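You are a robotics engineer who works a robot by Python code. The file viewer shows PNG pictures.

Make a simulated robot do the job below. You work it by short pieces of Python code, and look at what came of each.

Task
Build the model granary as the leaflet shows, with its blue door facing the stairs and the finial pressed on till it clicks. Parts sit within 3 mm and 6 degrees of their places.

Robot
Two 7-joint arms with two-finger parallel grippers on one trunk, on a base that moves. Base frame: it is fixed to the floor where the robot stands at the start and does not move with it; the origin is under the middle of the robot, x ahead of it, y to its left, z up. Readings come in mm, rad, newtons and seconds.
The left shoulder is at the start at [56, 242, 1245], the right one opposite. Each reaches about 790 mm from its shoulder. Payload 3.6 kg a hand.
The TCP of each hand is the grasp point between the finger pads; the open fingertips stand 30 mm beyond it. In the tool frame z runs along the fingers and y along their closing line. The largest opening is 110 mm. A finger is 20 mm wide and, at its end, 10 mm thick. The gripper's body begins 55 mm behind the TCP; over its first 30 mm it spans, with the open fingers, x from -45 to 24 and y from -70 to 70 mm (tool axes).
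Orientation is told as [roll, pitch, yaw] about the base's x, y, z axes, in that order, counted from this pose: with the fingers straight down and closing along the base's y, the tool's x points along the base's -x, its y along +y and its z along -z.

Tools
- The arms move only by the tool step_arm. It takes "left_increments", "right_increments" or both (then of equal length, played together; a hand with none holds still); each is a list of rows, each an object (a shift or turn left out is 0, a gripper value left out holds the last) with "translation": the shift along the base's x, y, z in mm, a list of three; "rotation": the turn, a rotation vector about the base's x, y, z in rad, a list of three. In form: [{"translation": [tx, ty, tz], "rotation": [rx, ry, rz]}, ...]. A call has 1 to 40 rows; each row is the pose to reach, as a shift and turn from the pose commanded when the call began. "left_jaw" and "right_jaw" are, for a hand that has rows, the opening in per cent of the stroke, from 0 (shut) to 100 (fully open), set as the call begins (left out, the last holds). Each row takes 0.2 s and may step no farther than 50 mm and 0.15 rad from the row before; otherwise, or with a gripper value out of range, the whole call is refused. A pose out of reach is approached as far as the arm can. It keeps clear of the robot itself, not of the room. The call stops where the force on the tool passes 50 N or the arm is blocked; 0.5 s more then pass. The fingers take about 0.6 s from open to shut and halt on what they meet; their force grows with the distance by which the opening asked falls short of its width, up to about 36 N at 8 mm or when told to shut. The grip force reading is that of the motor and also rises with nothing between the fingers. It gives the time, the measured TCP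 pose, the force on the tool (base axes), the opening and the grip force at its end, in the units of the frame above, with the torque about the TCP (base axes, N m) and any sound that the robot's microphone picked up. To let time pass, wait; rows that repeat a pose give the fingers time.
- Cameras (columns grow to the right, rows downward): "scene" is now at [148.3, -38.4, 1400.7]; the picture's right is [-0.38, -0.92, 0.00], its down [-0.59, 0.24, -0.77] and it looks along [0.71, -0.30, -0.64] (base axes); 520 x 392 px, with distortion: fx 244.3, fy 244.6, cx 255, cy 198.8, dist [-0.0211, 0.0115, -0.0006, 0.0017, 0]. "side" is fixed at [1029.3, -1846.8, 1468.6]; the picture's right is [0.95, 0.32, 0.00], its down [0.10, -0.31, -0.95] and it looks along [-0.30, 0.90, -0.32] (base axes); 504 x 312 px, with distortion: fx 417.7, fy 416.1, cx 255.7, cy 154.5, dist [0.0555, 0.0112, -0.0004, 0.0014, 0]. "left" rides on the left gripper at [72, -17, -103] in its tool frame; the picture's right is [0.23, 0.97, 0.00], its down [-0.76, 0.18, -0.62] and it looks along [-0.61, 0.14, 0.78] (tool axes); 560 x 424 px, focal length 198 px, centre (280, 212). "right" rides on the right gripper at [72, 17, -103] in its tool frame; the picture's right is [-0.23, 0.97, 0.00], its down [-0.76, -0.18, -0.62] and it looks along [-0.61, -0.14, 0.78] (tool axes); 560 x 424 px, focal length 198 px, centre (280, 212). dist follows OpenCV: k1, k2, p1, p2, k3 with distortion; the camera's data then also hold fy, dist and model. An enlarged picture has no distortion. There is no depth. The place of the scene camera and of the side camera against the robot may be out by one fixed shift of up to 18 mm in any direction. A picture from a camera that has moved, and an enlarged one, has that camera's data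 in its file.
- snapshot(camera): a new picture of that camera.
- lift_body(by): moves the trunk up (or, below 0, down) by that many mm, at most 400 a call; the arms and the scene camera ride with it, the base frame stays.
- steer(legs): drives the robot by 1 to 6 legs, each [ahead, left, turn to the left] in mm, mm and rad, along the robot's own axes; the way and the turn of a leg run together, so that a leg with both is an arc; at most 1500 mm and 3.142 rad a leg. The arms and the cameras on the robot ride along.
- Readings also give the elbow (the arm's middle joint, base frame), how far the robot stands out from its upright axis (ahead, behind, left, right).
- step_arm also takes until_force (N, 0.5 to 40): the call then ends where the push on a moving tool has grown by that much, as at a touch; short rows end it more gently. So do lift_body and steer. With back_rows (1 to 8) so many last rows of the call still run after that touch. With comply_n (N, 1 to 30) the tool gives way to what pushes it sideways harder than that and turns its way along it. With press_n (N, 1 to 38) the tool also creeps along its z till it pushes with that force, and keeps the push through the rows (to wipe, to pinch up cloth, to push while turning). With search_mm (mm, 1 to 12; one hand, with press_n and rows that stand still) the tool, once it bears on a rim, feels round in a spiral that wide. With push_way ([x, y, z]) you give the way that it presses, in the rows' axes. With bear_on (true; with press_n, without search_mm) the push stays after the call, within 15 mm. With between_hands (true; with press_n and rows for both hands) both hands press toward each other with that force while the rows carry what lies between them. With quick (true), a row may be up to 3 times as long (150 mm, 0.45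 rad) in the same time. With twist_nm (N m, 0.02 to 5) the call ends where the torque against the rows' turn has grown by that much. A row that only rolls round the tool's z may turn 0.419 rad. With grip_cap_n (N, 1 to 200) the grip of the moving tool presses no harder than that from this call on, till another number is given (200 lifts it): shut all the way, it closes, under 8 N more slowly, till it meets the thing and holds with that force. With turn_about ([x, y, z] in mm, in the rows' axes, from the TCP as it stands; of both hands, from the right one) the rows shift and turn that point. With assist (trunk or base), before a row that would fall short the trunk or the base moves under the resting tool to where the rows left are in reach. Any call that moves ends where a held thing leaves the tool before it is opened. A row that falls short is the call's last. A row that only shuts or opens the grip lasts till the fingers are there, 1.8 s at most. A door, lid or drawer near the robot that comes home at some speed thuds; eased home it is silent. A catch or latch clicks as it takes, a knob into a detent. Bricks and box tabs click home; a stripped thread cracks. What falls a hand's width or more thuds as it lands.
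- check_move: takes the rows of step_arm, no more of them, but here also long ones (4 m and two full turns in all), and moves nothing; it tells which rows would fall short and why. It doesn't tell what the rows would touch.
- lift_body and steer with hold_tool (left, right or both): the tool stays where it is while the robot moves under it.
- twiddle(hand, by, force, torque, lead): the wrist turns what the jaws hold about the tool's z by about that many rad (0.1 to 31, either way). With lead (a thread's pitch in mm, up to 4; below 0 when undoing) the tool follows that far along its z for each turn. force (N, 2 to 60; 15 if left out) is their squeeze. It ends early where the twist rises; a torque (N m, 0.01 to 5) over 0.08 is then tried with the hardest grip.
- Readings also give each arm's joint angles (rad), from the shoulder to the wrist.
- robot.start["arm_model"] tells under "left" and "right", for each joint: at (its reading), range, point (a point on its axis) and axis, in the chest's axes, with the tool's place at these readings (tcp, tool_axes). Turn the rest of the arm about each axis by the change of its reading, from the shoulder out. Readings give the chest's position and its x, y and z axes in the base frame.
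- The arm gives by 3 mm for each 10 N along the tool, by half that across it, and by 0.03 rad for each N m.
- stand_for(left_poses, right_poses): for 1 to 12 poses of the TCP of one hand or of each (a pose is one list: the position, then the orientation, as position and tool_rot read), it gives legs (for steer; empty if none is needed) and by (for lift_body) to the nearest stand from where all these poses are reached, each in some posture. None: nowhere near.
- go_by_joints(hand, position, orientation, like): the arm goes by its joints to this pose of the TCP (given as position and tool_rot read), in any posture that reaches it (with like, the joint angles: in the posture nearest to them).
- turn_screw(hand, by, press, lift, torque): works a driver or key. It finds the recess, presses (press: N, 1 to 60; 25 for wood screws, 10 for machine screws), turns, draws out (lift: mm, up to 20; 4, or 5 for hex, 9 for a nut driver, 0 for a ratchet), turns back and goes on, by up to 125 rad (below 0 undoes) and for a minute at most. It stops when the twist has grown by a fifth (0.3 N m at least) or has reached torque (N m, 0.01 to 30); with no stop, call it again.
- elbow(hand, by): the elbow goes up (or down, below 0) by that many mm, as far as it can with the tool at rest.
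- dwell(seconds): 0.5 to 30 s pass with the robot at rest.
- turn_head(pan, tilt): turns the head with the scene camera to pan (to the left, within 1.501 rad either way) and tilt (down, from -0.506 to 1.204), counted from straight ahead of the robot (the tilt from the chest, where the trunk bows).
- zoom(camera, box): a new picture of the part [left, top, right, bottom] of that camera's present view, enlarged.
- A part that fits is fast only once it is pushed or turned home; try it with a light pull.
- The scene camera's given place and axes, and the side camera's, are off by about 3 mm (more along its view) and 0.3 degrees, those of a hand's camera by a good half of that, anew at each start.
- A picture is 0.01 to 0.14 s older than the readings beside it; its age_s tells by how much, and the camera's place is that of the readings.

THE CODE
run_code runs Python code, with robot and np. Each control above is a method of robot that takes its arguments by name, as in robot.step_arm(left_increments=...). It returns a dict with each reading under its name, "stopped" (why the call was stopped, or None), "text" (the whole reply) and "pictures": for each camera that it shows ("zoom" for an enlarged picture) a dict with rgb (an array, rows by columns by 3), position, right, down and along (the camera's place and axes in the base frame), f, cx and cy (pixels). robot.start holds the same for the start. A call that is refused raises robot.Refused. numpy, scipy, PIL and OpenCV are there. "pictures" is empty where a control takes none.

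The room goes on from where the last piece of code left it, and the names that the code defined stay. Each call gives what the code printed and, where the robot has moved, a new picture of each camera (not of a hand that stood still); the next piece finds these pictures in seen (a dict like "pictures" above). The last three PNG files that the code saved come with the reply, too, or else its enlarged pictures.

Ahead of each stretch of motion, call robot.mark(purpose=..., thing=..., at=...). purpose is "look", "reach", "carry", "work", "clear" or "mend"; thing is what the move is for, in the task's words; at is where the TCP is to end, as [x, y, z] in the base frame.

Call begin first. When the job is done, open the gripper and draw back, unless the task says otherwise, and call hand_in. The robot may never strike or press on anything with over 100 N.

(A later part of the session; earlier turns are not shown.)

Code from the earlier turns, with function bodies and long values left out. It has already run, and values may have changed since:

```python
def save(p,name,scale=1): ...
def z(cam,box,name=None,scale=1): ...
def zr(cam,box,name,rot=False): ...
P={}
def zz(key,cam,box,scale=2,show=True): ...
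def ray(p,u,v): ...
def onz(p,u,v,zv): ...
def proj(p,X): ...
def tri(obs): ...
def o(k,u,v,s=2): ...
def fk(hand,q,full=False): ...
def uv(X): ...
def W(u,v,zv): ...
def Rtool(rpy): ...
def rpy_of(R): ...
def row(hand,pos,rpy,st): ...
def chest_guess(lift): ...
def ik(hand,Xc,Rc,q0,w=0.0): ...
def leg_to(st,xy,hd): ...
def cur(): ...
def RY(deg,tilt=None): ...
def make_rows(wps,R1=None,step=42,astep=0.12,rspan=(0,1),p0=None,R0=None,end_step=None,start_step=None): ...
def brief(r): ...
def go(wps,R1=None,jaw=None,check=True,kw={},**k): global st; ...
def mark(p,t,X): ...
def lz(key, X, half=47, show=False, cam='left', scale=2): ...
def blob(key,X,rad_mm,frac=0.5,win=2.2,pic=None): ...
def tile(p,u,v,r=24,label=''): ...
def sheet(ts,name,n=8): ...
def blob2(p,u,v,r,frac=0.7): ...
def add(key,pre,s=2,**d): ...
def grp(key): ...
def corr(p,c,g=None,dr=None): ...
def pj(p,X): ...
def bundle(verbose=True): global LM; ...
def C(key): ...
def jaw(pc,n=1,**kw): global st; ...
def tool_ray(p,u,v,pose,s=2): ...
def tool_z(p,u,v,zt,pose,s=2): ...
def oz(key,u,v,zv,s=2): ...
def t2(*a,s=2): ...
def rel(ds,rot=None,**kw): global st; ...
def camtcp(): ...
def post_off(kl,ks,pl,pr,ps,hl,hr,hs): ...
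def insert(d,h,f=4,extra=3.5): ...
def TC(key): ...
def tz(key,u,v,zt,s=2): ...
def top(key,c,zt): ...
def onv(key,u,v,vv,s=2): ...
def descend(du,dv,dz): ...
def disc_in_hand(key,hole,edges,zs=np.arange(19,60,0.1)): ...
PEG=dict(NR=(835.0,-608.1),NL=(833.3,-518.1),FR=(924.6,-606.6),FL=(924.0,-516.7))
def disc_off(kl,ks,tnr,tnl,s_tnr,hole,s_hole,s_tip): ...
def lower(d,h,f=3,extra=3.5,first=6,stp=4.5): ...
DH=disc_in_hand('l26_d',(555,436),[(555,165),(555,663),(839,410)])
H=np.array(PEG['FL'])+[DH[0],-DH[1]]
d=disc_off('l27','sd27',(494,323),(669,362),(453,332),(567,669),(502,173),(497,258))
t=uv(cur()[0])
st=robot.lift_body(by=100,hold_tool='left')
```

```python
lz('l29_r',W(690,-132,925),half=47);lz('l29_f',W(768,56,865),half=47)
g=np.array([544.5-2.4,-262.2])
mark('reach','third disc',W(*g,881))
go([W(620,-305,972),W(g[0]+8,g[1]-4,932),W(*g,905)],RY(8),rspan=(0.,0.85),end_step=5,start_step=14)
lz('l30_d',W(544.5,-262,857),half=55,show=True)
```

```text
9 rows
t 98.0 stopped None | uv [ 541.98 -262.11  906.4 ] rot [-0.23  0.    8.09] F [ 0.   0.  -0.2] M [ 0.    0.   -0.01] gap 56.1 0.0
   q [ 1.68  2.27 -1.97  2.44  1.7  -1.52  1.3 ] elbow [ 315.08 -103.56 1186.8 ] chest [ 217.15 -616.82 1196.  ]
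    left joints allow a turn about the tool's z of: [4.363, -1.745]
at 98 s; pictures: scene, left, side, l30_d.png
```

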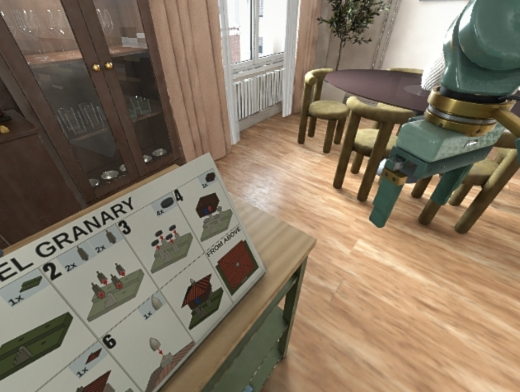

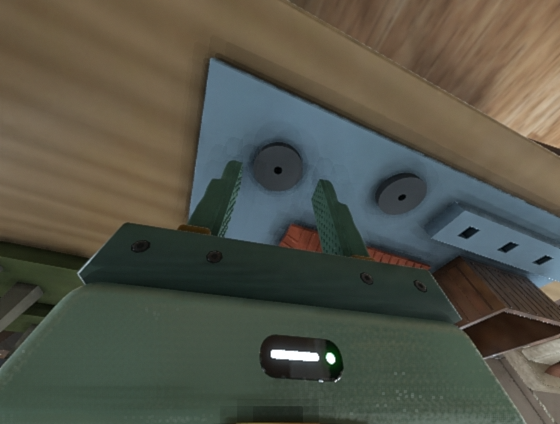

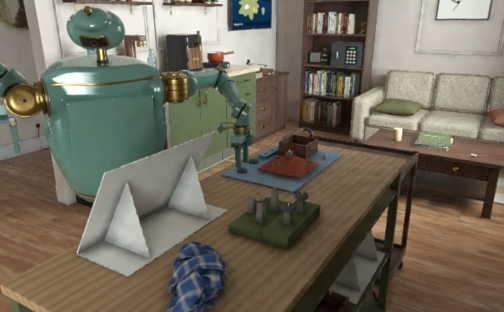

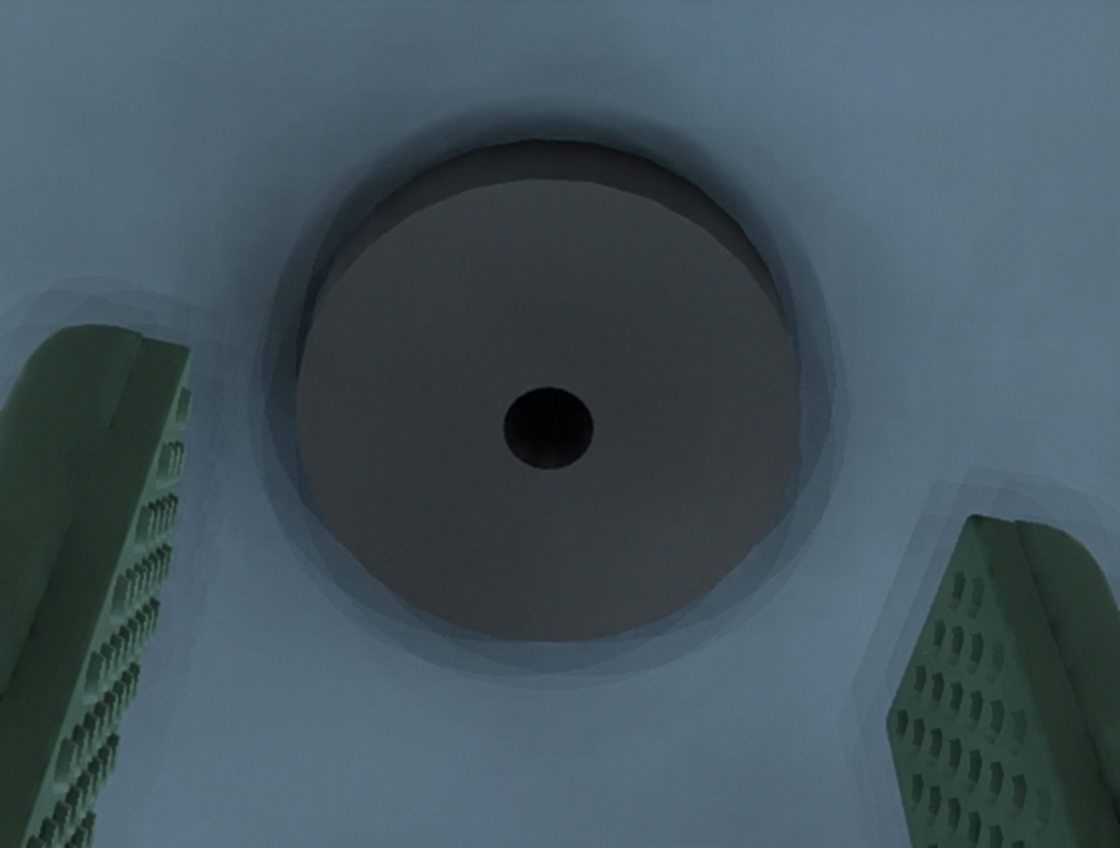

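```python
D=disc_in_hand('l30_d',(548,428),[(297,400),(801,400),(548,641),(548,179)]);print(D,camtcp())
dw=uv(cur()[1]@np.array([D[0]+2.4,D[1]-0.1,0]));h=D[2]-22.8;print(dw,h)
assert 20<h<28
descend(dw[0],dw[1],h)
jaw(0)
lz('l31_d',W(544.5,-262,857),half=55,show=True)
```

```text
[-2.71 -1.08 49.3 ] [ 541.17 -261.88  907.63]
[ 0.48 -1.13  0.  ] 26.500000000000423
t 99.1 stopped None | uv [ 542.79 -263.46  880.7 ] rot [-0.29 -0.06  8.32] F [1.04 0.85 0.4 ] M [-0.   -0.03  0.01] gap 56.1 0.1
   q [ 1.72  2.23 -2.1   2.4   1.59 -1.46  1.3 ] elbow [ 324.53 -103.21 1177.  ] chest [ 217.03 -616.74 1196.5 ]
    left joints allow a turn about the tool's z of: [4.189, -1.571]
t 99.6 stopped None | uv [ 543.22 -263.57  881.2 ] rot [-0.29 -0.06  8.32] F [-0.63  0.07  0.5 ] M [-0.    0.01  0.02] gap 39.1 35.8
   q [ 1.72  2.23 -2.1   2.4   1.59 -1.46  1.3 ] elbow [ 325.71 -103.46 1177.5 ] chest [ 217.03 -616.74 1196.5 ]
    left joints allow a turn about the tool's z of: [4.189, -1.571]
at 100 s; pictures: scene, left, side, l31_d.png
```

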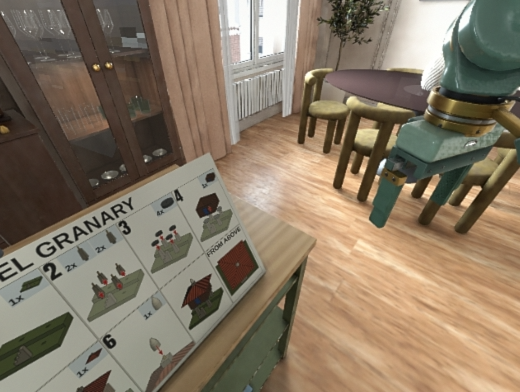

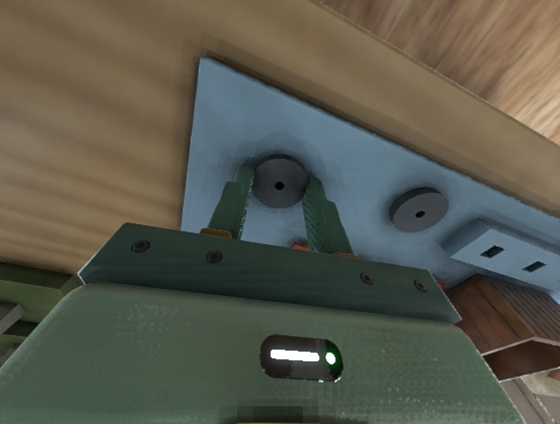

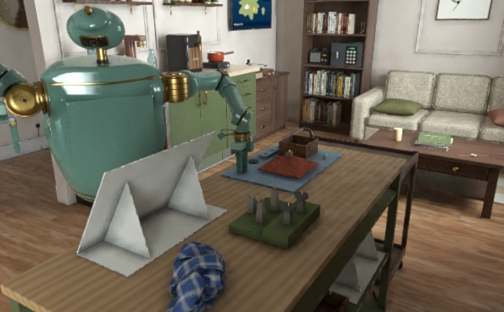

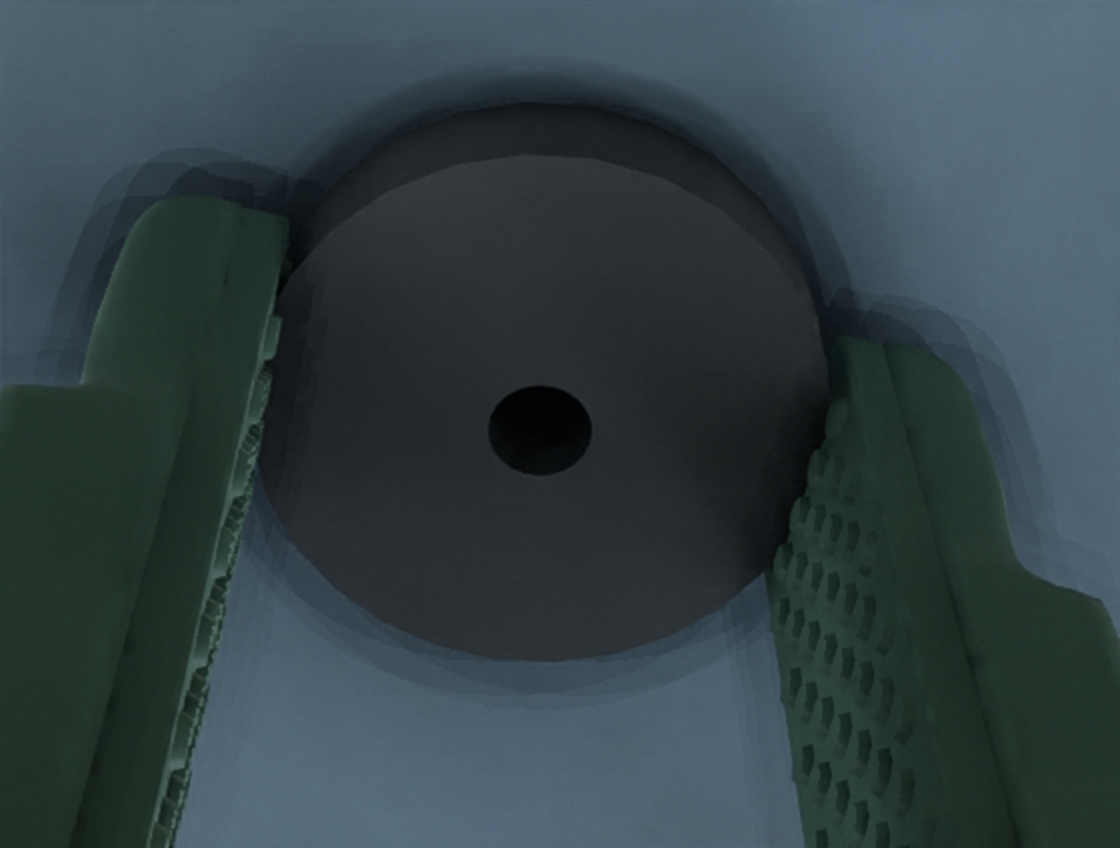

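```python
DH=disc_in_hand('l31_d',(540,430),[(540,155),(540,661),(828,400)]);print(DH)
t=uv(cur()[0]);H=np.array(PEG['NR'])+[DH[0],-DH[1]]
mark('carry','third disc',W(*H,958))
go([W(t[0]+1,t[1],900),W(t[0]+35,t[1]-15,945),W(700,-365,995),W(800,-510,1010),W(H[0]-1,H[1]+4,1003),W(*H,992)],RY(0.5),rspan=(0.08,0.85),end_step=4,start_step=10)
print(H,camtcp())
lz('l32',W(835,-608,925),half=55,show=True);lz('sd32',W(835,-608,940),half=42,cam='side',show=True)
```

```text
[-1.21 -0.17 22.1 ]
16 rows
t 103.3 stopped None | uv [ 833.55 -607.08  991.2 ] rot [0.06 0.06 0.24] F [-0.55 -0.74 -1.3 ] M [ 0.02 -0.04 -0.01] gap 39.1 35.7
   q [ 1.67  0.73 -1.53  1.26  2.15 -1.92  1.66] elbow [ 661.15 -372.74 1183.9 ] chest [ 217.49 -616.95 1195.6 ]
    left joints allow a turn about the tool's z of: [5.061, -1.396]
[ 833.79 -607.93] [ 833.19 -606.4   991.45]
at 103 s; pictures: scene, left, side, l32.png, sd32.png
```

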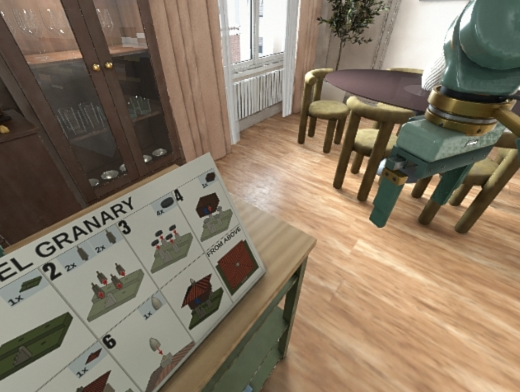

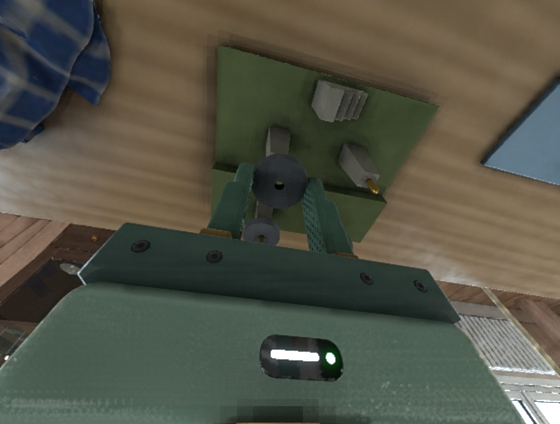

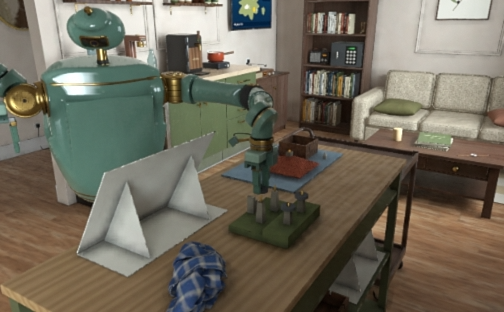

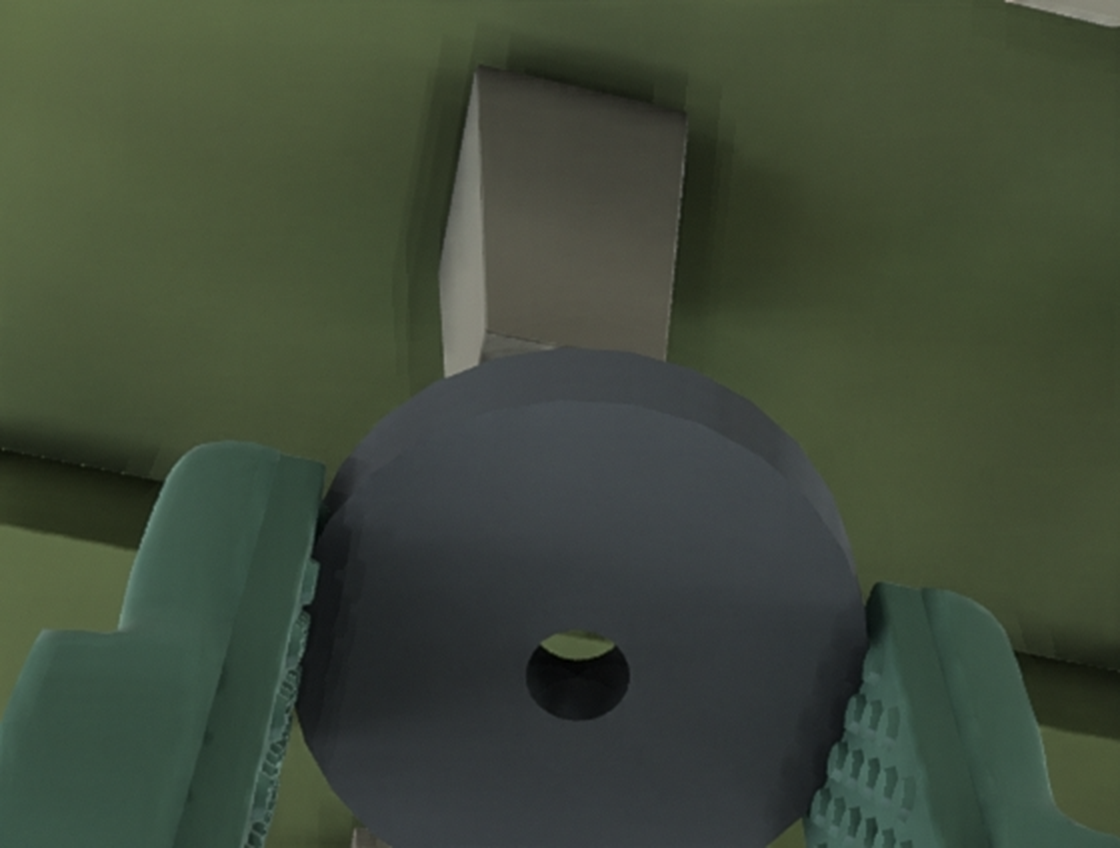

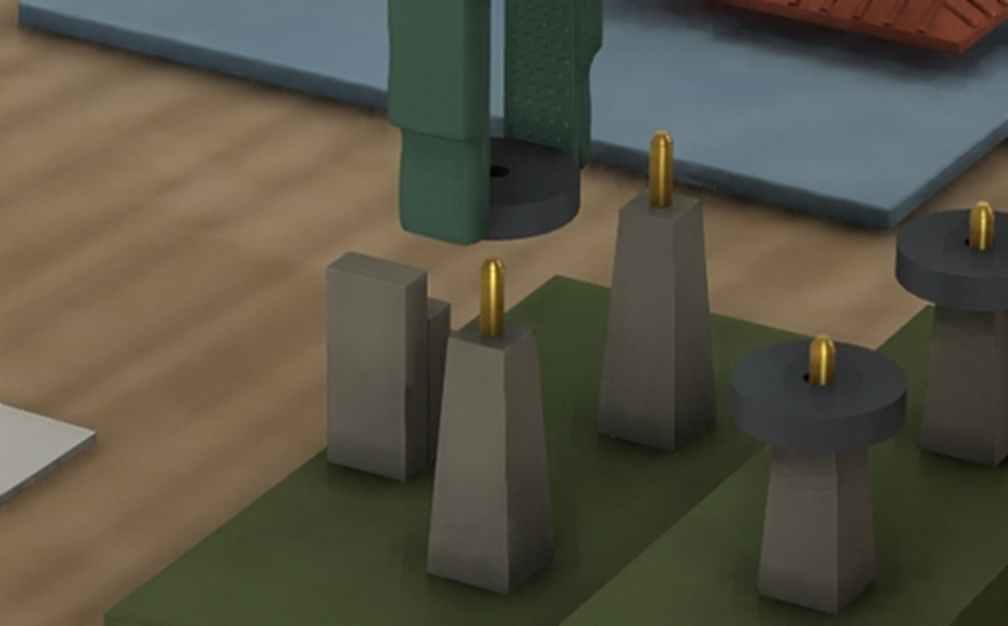

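```python
d=disc_off('l32','sd32',(487,331),(664,370),(448,337),(578,675),(494,172),(492,260));d[0]-=0.4
if np.hypot(*d[:2])<3.5:
    lower(d,d[2]-9);lz('sd33',W(835,-608,940),half=42,cam='side',show=True)
```

```text
post [ 835.32 -608.02  925.94] [0.17, 0.17] w 15.82 hole [ 834.44 -606.34  968.14] [0.21, 0.21] offset [-0.68  1.82 42.2 ] u by side -0.69
t 105.8 stopped stopped in row 9 (left hand): the force on the tool changed by as much as was asked; the commanded pose now lies on the row's line, as far along as the tool got | uv [ 835.34 -610.98  958.7 ] rot [0.06 0.06 0.24] F [-0.67  1.18 -1.4 ] M [0.02 0.   0.02] gap 39.1 36.1
   q [ 1.6   0.7  -1.52  1.23  2.08 -1.84  1.61] elbow [ 662.53 -378.99 1164.  ] chest [ 217.31 -617.09 1195.6 ]
    left joints allow a turn about the tool's z of: [4.887, -1.745] | stopped in row 9 (left hand): the force on the tool changed by as much as was asked; the commanded pose now lies on the row's line, as far along as the tool got
at 106 s; pictures: scene, left, side, sd33.png
```

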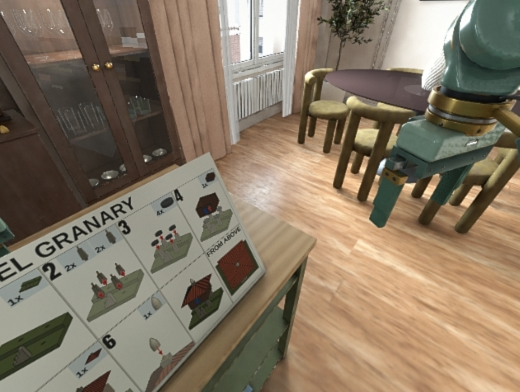

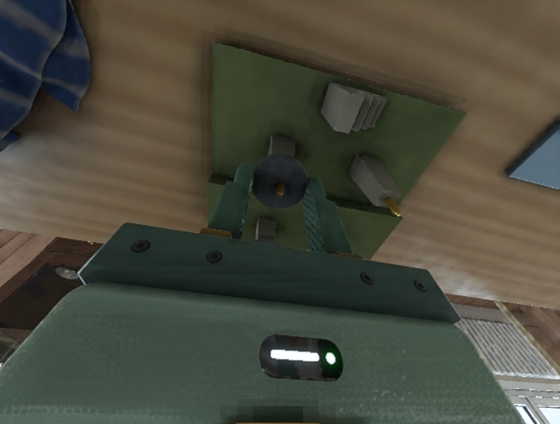

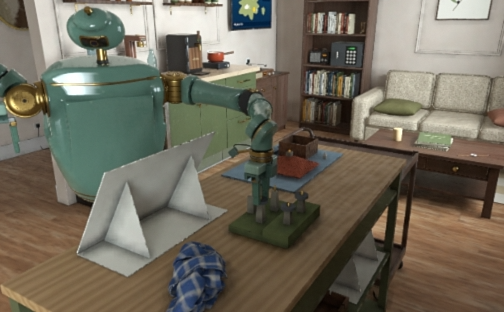

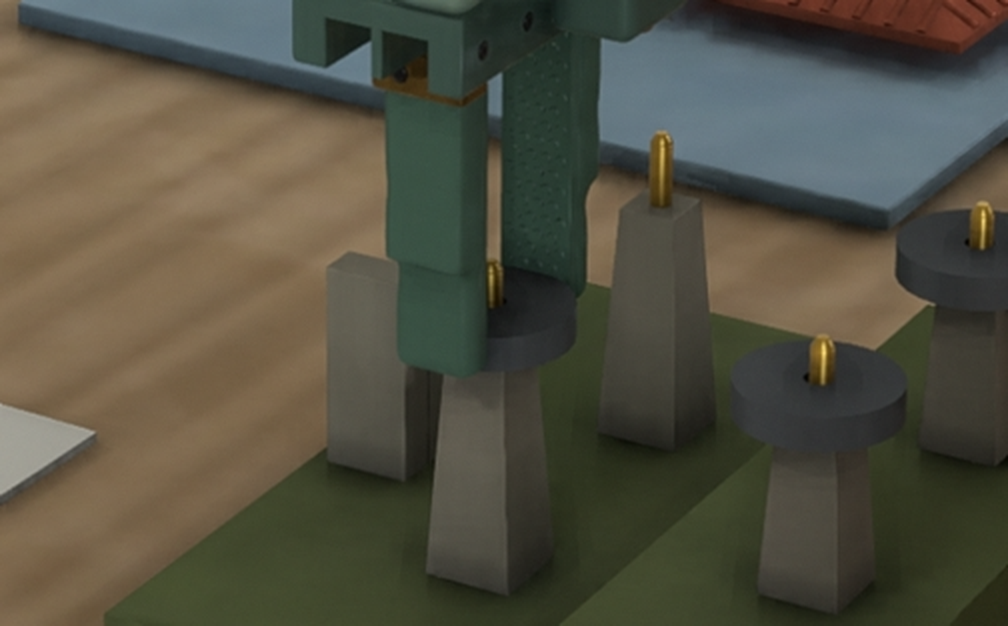

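```python
t=uv(cur()[0])
mark('clear','third disc',W(t[0],t[1],990))
jaw(51)
g=np.array([528.2-2.0,-145.3])
mark('reach','last disc',W(*g,881))
go([W(t[0],t[1],982),W(t[0]-3,t[1]+10,999),W(785,-495,1005),W(660,-310,995),W(550,-175,960),W(g[0]+2,g[1]-2,925),W(*g,905)],RY(0.5),end_step=5,start_step=12)
lz('l34_d',W(528.2,-144.8,857),half=55,show=True)
```

```text
t 106.4 stopped None | uv [ 835.55 -611.45  957.8 ] rot [0.06 0.17 0.24] F [-0.56 -0.23 -0.4 ] M [-0.03 -0.01  0.02] gap 56.1 0.0
   q [ 1.6   0.7  -1.52  1.23  2.08 -1.84  1.61] elbow [ 662.78 -380.57 1163.3 ] chest [ 217.53 -617.15 1195.6 ]
    left joints allow a turn about the tool's z of: [4.887, -1.745]
18 rows
t 110.5 stopped None | uv [ 526.77 -142.67  904.6 ] rot [ 0.17 -0.23  0.24] F [-0.72  1.38  0.4 ] M [-0.    0.01  0.02] gap 56.1 0.0
   q [ 1.81  2.52 -1.92  2.15  1.83 -1.64  0.67] elbow [ 243.42 -123.13 1159.5 ] chest [ 217.03 -616.74 1196.2 ]
    left joints allow a turn about the tool's z of: [3.665, -2.443]
at 110 s; pictures: scene, left, side, l34_d.png
```

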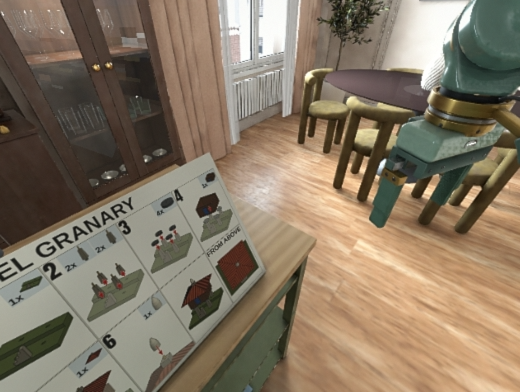

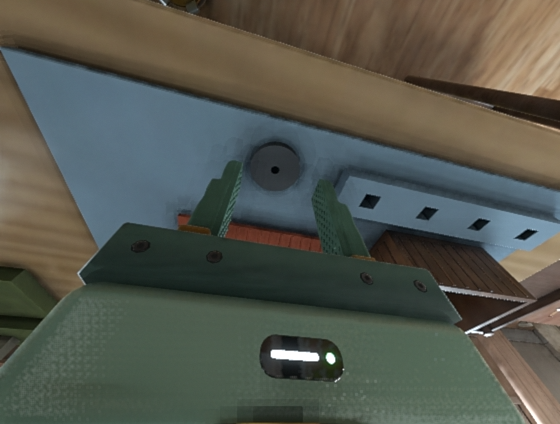

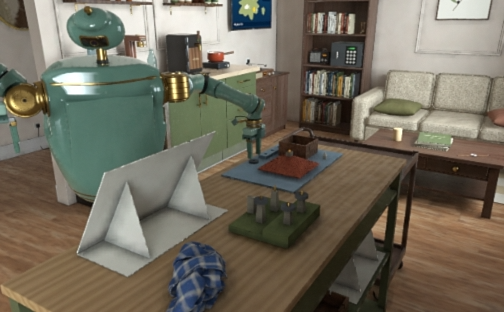

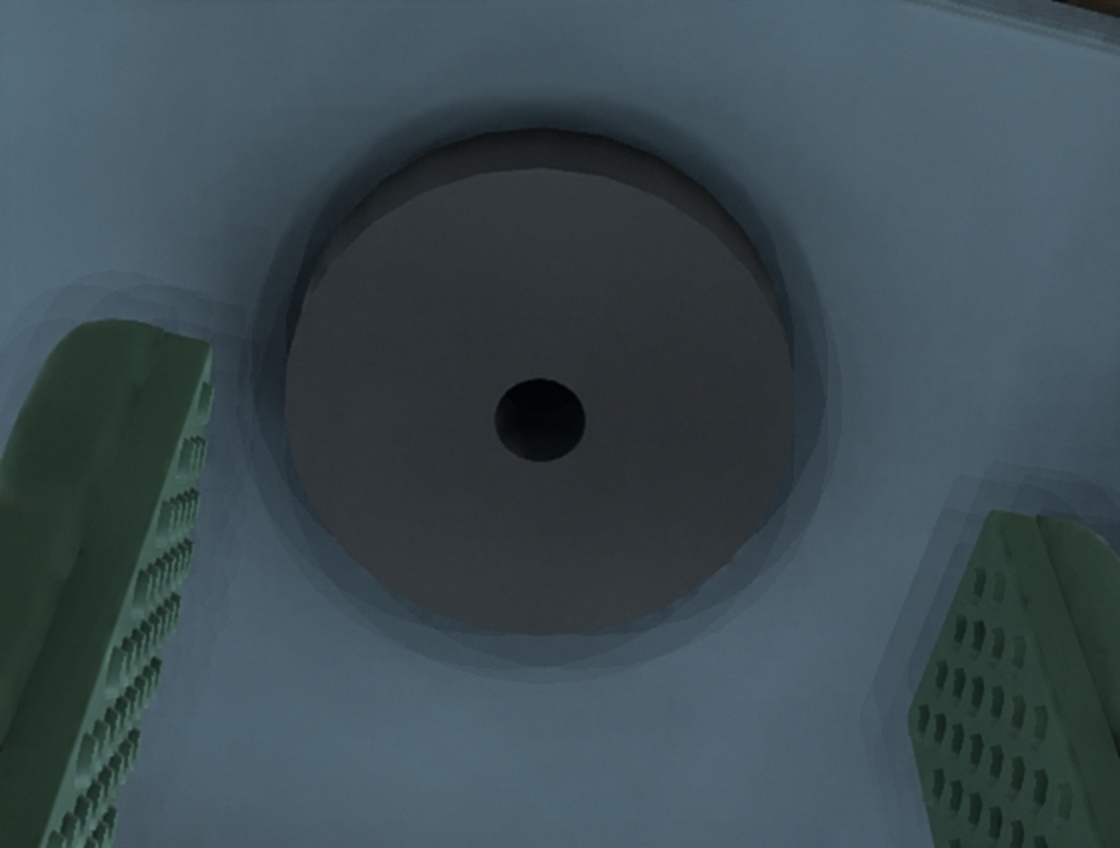

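```python
D=disc_in_hand('l34_d',(540,420),[(286,400),(795,400),(540,635),(540,168)]);print(D,camtcp())
dw=uv(cur()[1]@np.array([D[0]+2.4,D[1]-0.1,0]));h=D[2]-23.0;print(dw,h)
assert 20<h<28
print(robot.check_move(left_increments=[dict(translation=list(W(dw[0],dw[1],-h)))])['text'])
descend(dw[0],dw[1],h)
jaw(0)
lz('l35_d',W(528.2,-144.8,857),half=55,show=True)
```

```text
[-2.36 -3.64 48.  ] [ 525.47 -143.12  904.94]
[-0.03 -3.74 -0.01] 25.000000000000384
every row is in reach
t 111.9 stopped None | uv [ 525.92 -148.08  881.1 ] rot [ 0.17 -0.23  0.24] F [-0.5  0.4 -0.5] M [ 0.02 -0.04 -0.02] gap 56.1 0.1
   q [ 1.74  2.47 -2.01  2.14  1.73 -1.45  0.65] elbow [ 255.24 -113.14 1174.  ] chest [ 217.05 -616.84 1196.2 ]
    left joints allow a turn about the tool's z of: [3.665, -2.443]
t 113.1 stopped None | uv [ 525.49 -147.56  879.9 ] rot [ 0.17 -0.11  0.24] F [ 0.18 -0.37 -0.5 ] M [0.   0.04 0.  ] gap 39.7 36.3
   q [ 1.74  2.47 -2.01  2.14  1.73 -1.45  0.65] elbow [ 259.37 -116.52 1174.3 ] chest [ 217.03 -616.74 1196.2 ]
    left joints allow a turn about the tool's z of: [3.665, -2.443]
at 113 s; pictures: scene, left, side, l35_d.png
```

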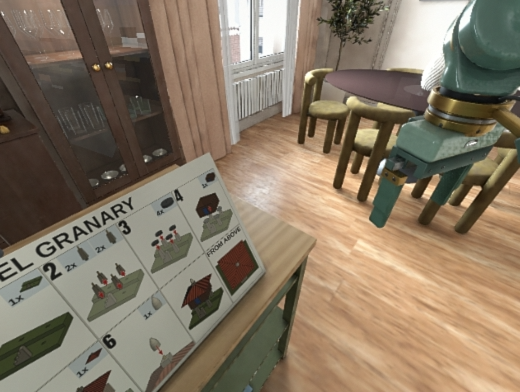

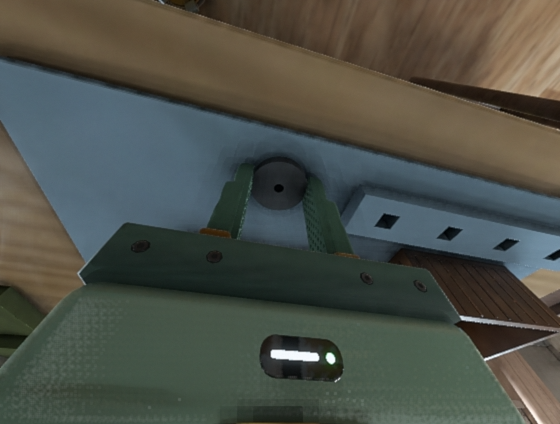

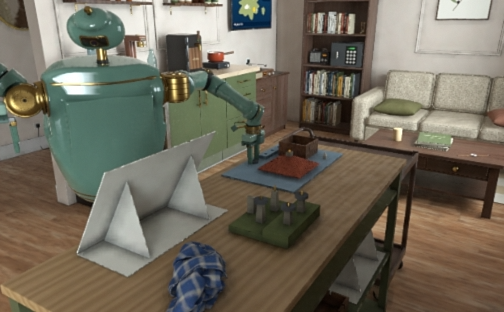

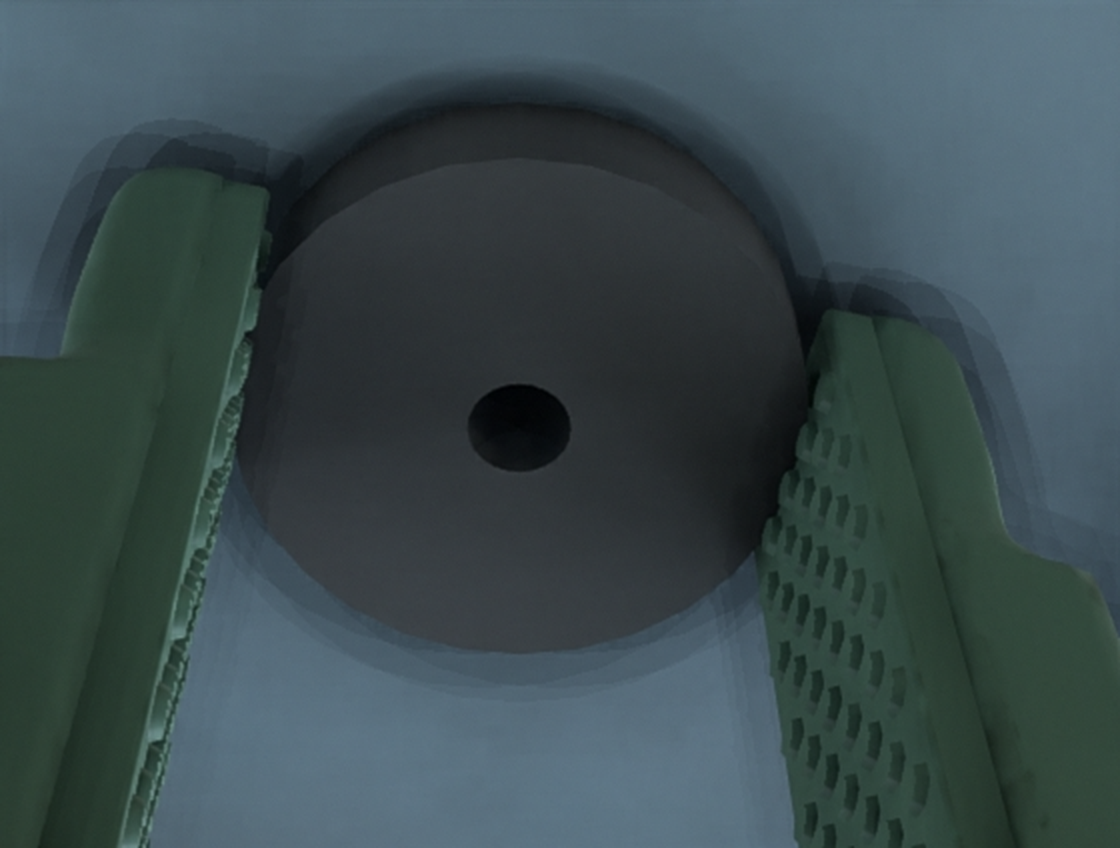

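```python
DH=disc_in_hand('l35_d',(519,427),[(519,158),(519,653),(806,400)]);print(DH)
t=uv(cur()[0]);H=np.array(PEG['NL'])+[DH[0],-DH[1]]
mark('carry','last disc',W(*H,958))
go([W(t[0]+1,t[1],900),W(t[0]+25,t[1]-35,950),W(670,-315,995),W(795,-470,1008),W(H[0]-2,H[1]+3,1003),W(*H,993)],RY(0.5),end_step=4,start_step=10)
print(H,camtcp())
lz('l36',W(833,-518,925),half=55,show=True);lz('sd36',W(833,-518,940),half=42,cam='side',show=True)
```

```text
[-3.39 -0.09 22.2 ]
16 rows
t 116.7 stopped None | uv [ 830.27 -519.72  993.  ] rot [-0.23 -0.11  0.93] F [0.46 0.72 0.6 ] M [ 0.04 -0.    0.  ] gap 39.7 35.9
   q [ 1.49  0.96 -1.24  1.45  2.13 -2.08  1.68] elbow [ 638.73 -303.04 1155.3 ] chest [ 219.03 -617.43 1192.9 ]
    left joints allow a turn about the tool's z of: [5.061, -1.396]
[ 829.91 -518.01] [ 828.44 -519.03  992.88]
at 117 s; pictures: scene, left, side, l36.png, sd36.png
```

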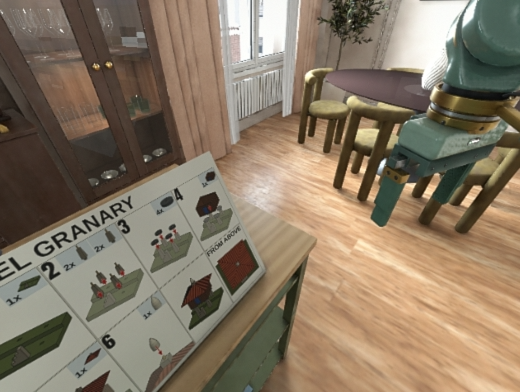

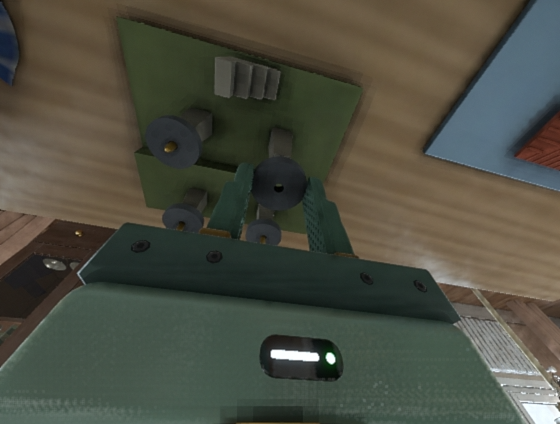

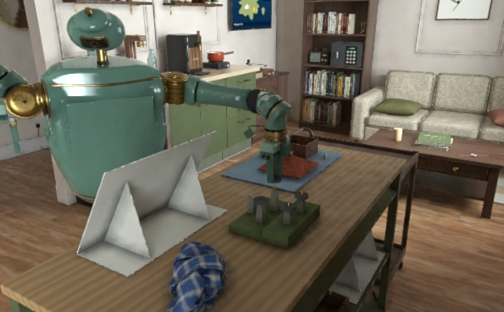

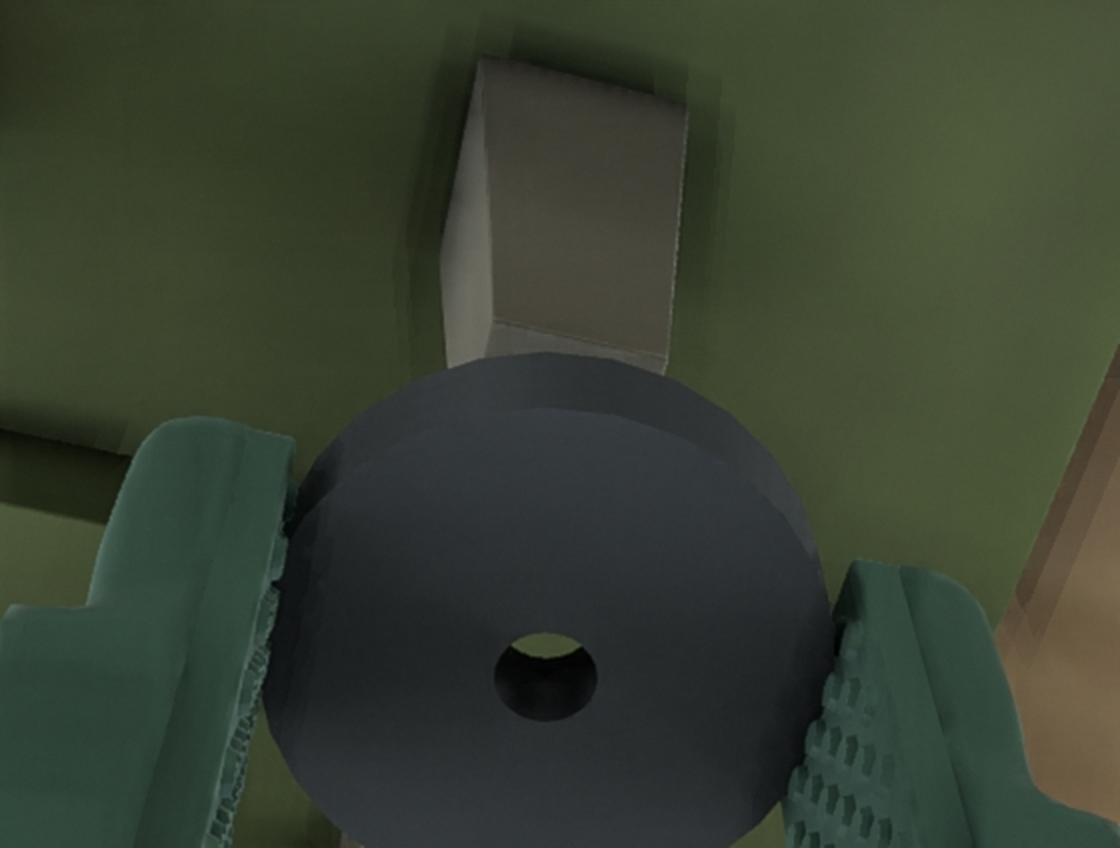

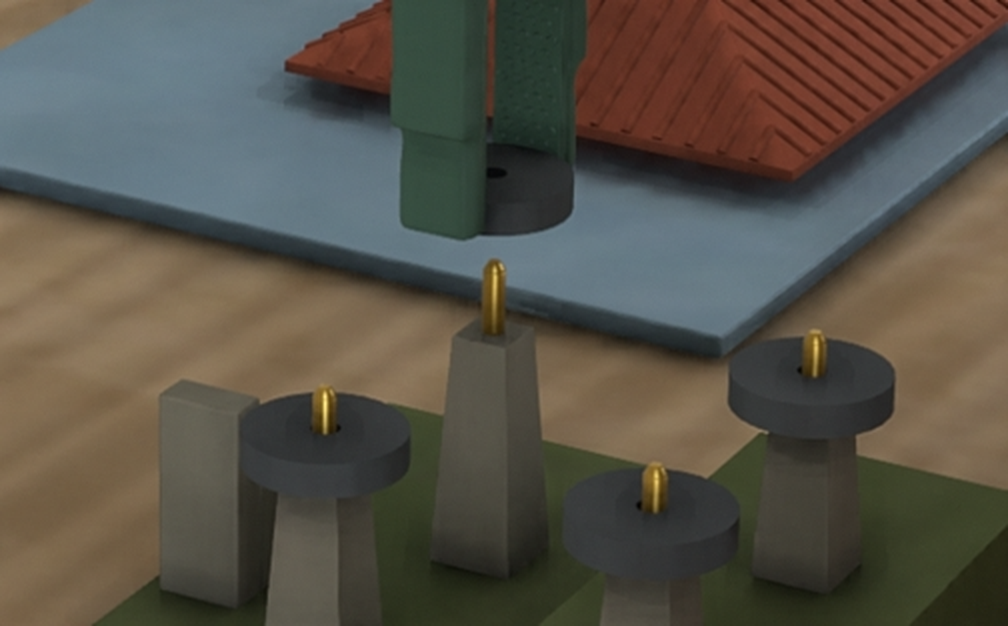

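```python
d=disc_off('l36','sd36',(494,319),(667,357),(452,335),(546,676),(492.5,173),(494,260));d[0]-=0.2
lz('l36_NR',W(835,-608,940));lz('l36_F',W(924,-562,940),half=70)
if np.hypot(*d[:2])<3.5:
    lower(d,d[2]-9);lz('sd37',W(833,-518,940),half=42,cam='side',show=True)
```

```text
post [ 831.98 -518.04  925.69] [0.44, 0.44] w 15.7 hole [ 832.12 -518.79  970.43] [0.37, 0.37] offset [-0.21 -0.99 44.74] u by side -0.41
t 119.4 stopped stopped in row 10 (left hand): the force on the tool changed by as much as was asked; the commanded pose now lies on the row's line, as far along as the tool got | uv [ 828.8 -518.2  957.3] rot [-0.23 -0.11  0.93] F [-0.2  -0.04 -0.4 ] M [-0.02 -0.06  0.01] gap 39.7 36.2
   q [ 1.4   0.96 -1.23  1.44  2.04 -1.99  1.62] elbow [ 636.61 -299.   1138.9 ] chest [ 218.85 -617.57 1192.9 ]
    left joints allow a turn about the tool's z of: [4.887, -1.396] | stopped in row 10 (left hand): the force on the tool changed by as much as was asked; the commanded pose now lies on the row's line, as far along as the tool got
at 119 s; pictures: scene, left, side, sd37.png
```

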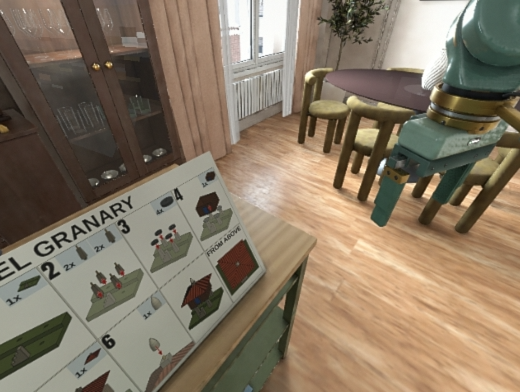

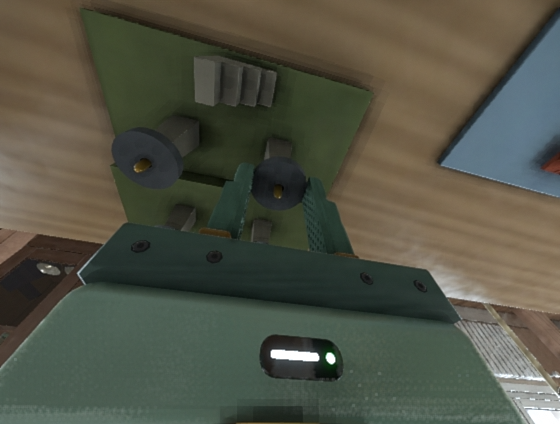

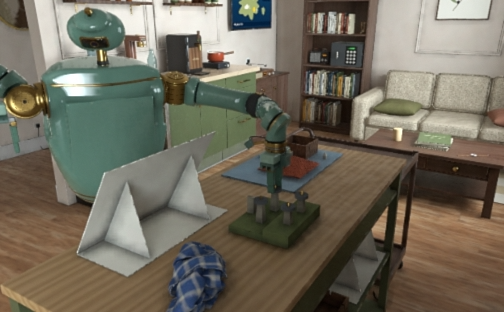

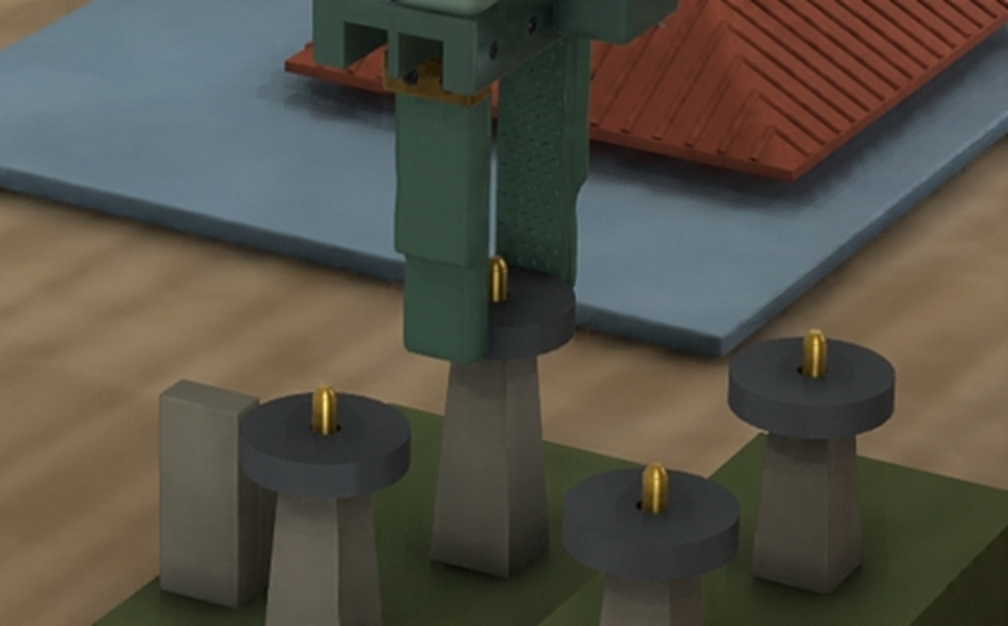

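```python
def tt(*a):
    return t2(*a)
print('b_nl',t2(('s0_posts',208,410),('l0_mat',719,549),('side_mat',603,115),('s0_m1',241,151)))
print('b_nr',t2(('s0_posts',620,354),('l0_mat',424,416),('side_mat',495,166)))
print('b_fl',t2(('s0_posts',237,135),('l0_mat',614,757),('side_mat',802,146)))
print('b_fr',t2(('s0_posts',590,96),('l0_mat',351,661),('side_mat',706,203)))
print('holes',oz('s0_posts',318,276,854),oz('s0_posts',552,247,854),oz('l0_mat',604,649,854),oz('l0_mat',435,582,854))
print('fin',t2(('s0_posts',429,74),('l0_mat',467,760),('side_mat',853,248)),'roof',t2(('s0_posts',922,52),('l0_mat',46,545),('side_mat',578,232)))
t=uv(cur()[0])
for dv in (55,70,85):
  for nm,(u,v,zv),yw in [('body',(703,65,905),-90),('fin',(766,56,885),0),('bplace',(873,-500,995),0),('roof',(878,-562,1100),0),('top',(878,-562,1135),0)]:
    v=v-dv
    wp=[W(t[0],t[1],995),W(750,-300,1010),W(u,v,1000),W(u,v,zv)] if v>-300 else [W(t[0],t[1],995),W(u,v,zv)]
    rows=make_rows(wp,RY(yw),rspan=(0.1,0.85));print(dv,nm,len(rows),robot.check_move(left_increments=rows)['text'][:160])
save(P['l2_f'],'a.png',2);save(P['l2_r'],'b.png',2)
```

```text
b_nl (array([577.19, 125.8 , 912.94]), [0.78, 1.3, 0.3, 0.41])
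b_nr (array([573.89,  -5.97, 914.92]), [0.4, 0.11, 0.48])
b_fl (array([706.61, 124.15, 914.32]), [0.59, 0.7, 0.16])
b_fr (array([705.33,  -6.32, 914.59]), [0.03, 0.02, 0.02])
holes [688.71 104.87 854.  ] [688.15  14.91 854.  ] [688.55 103.82 854.  ] [687.6  14.  854. ]
fin (array([768.  ,  58.23, 881.59]), [1.08, 0.99, 0.69]) roof (array([ 689.7 , -132.18,  930.44]), [0.35, 0.29, 0.24])
55 body 20 every row is in reach
55 fin 19 every row is in reach
55 bplace 5 every row is in reach
55 roof 7 every row is in reach
55 top 8 every row is in reach
70 body 19 every row is in reach
70 fin 18 every row is in reach
70 bplace 5 every row is in reach
70 roof 7 every row is in reach
70 top 8 every row is in reach
85 body 19 every row is in reach
85 fin 18 every row is in reach
85 bplace 5 every row is in reach
85 roof 8 every row is in reach
85 top 8 every row is in reach
at 119 s; pictures: scene, side, a.png, b.png
```

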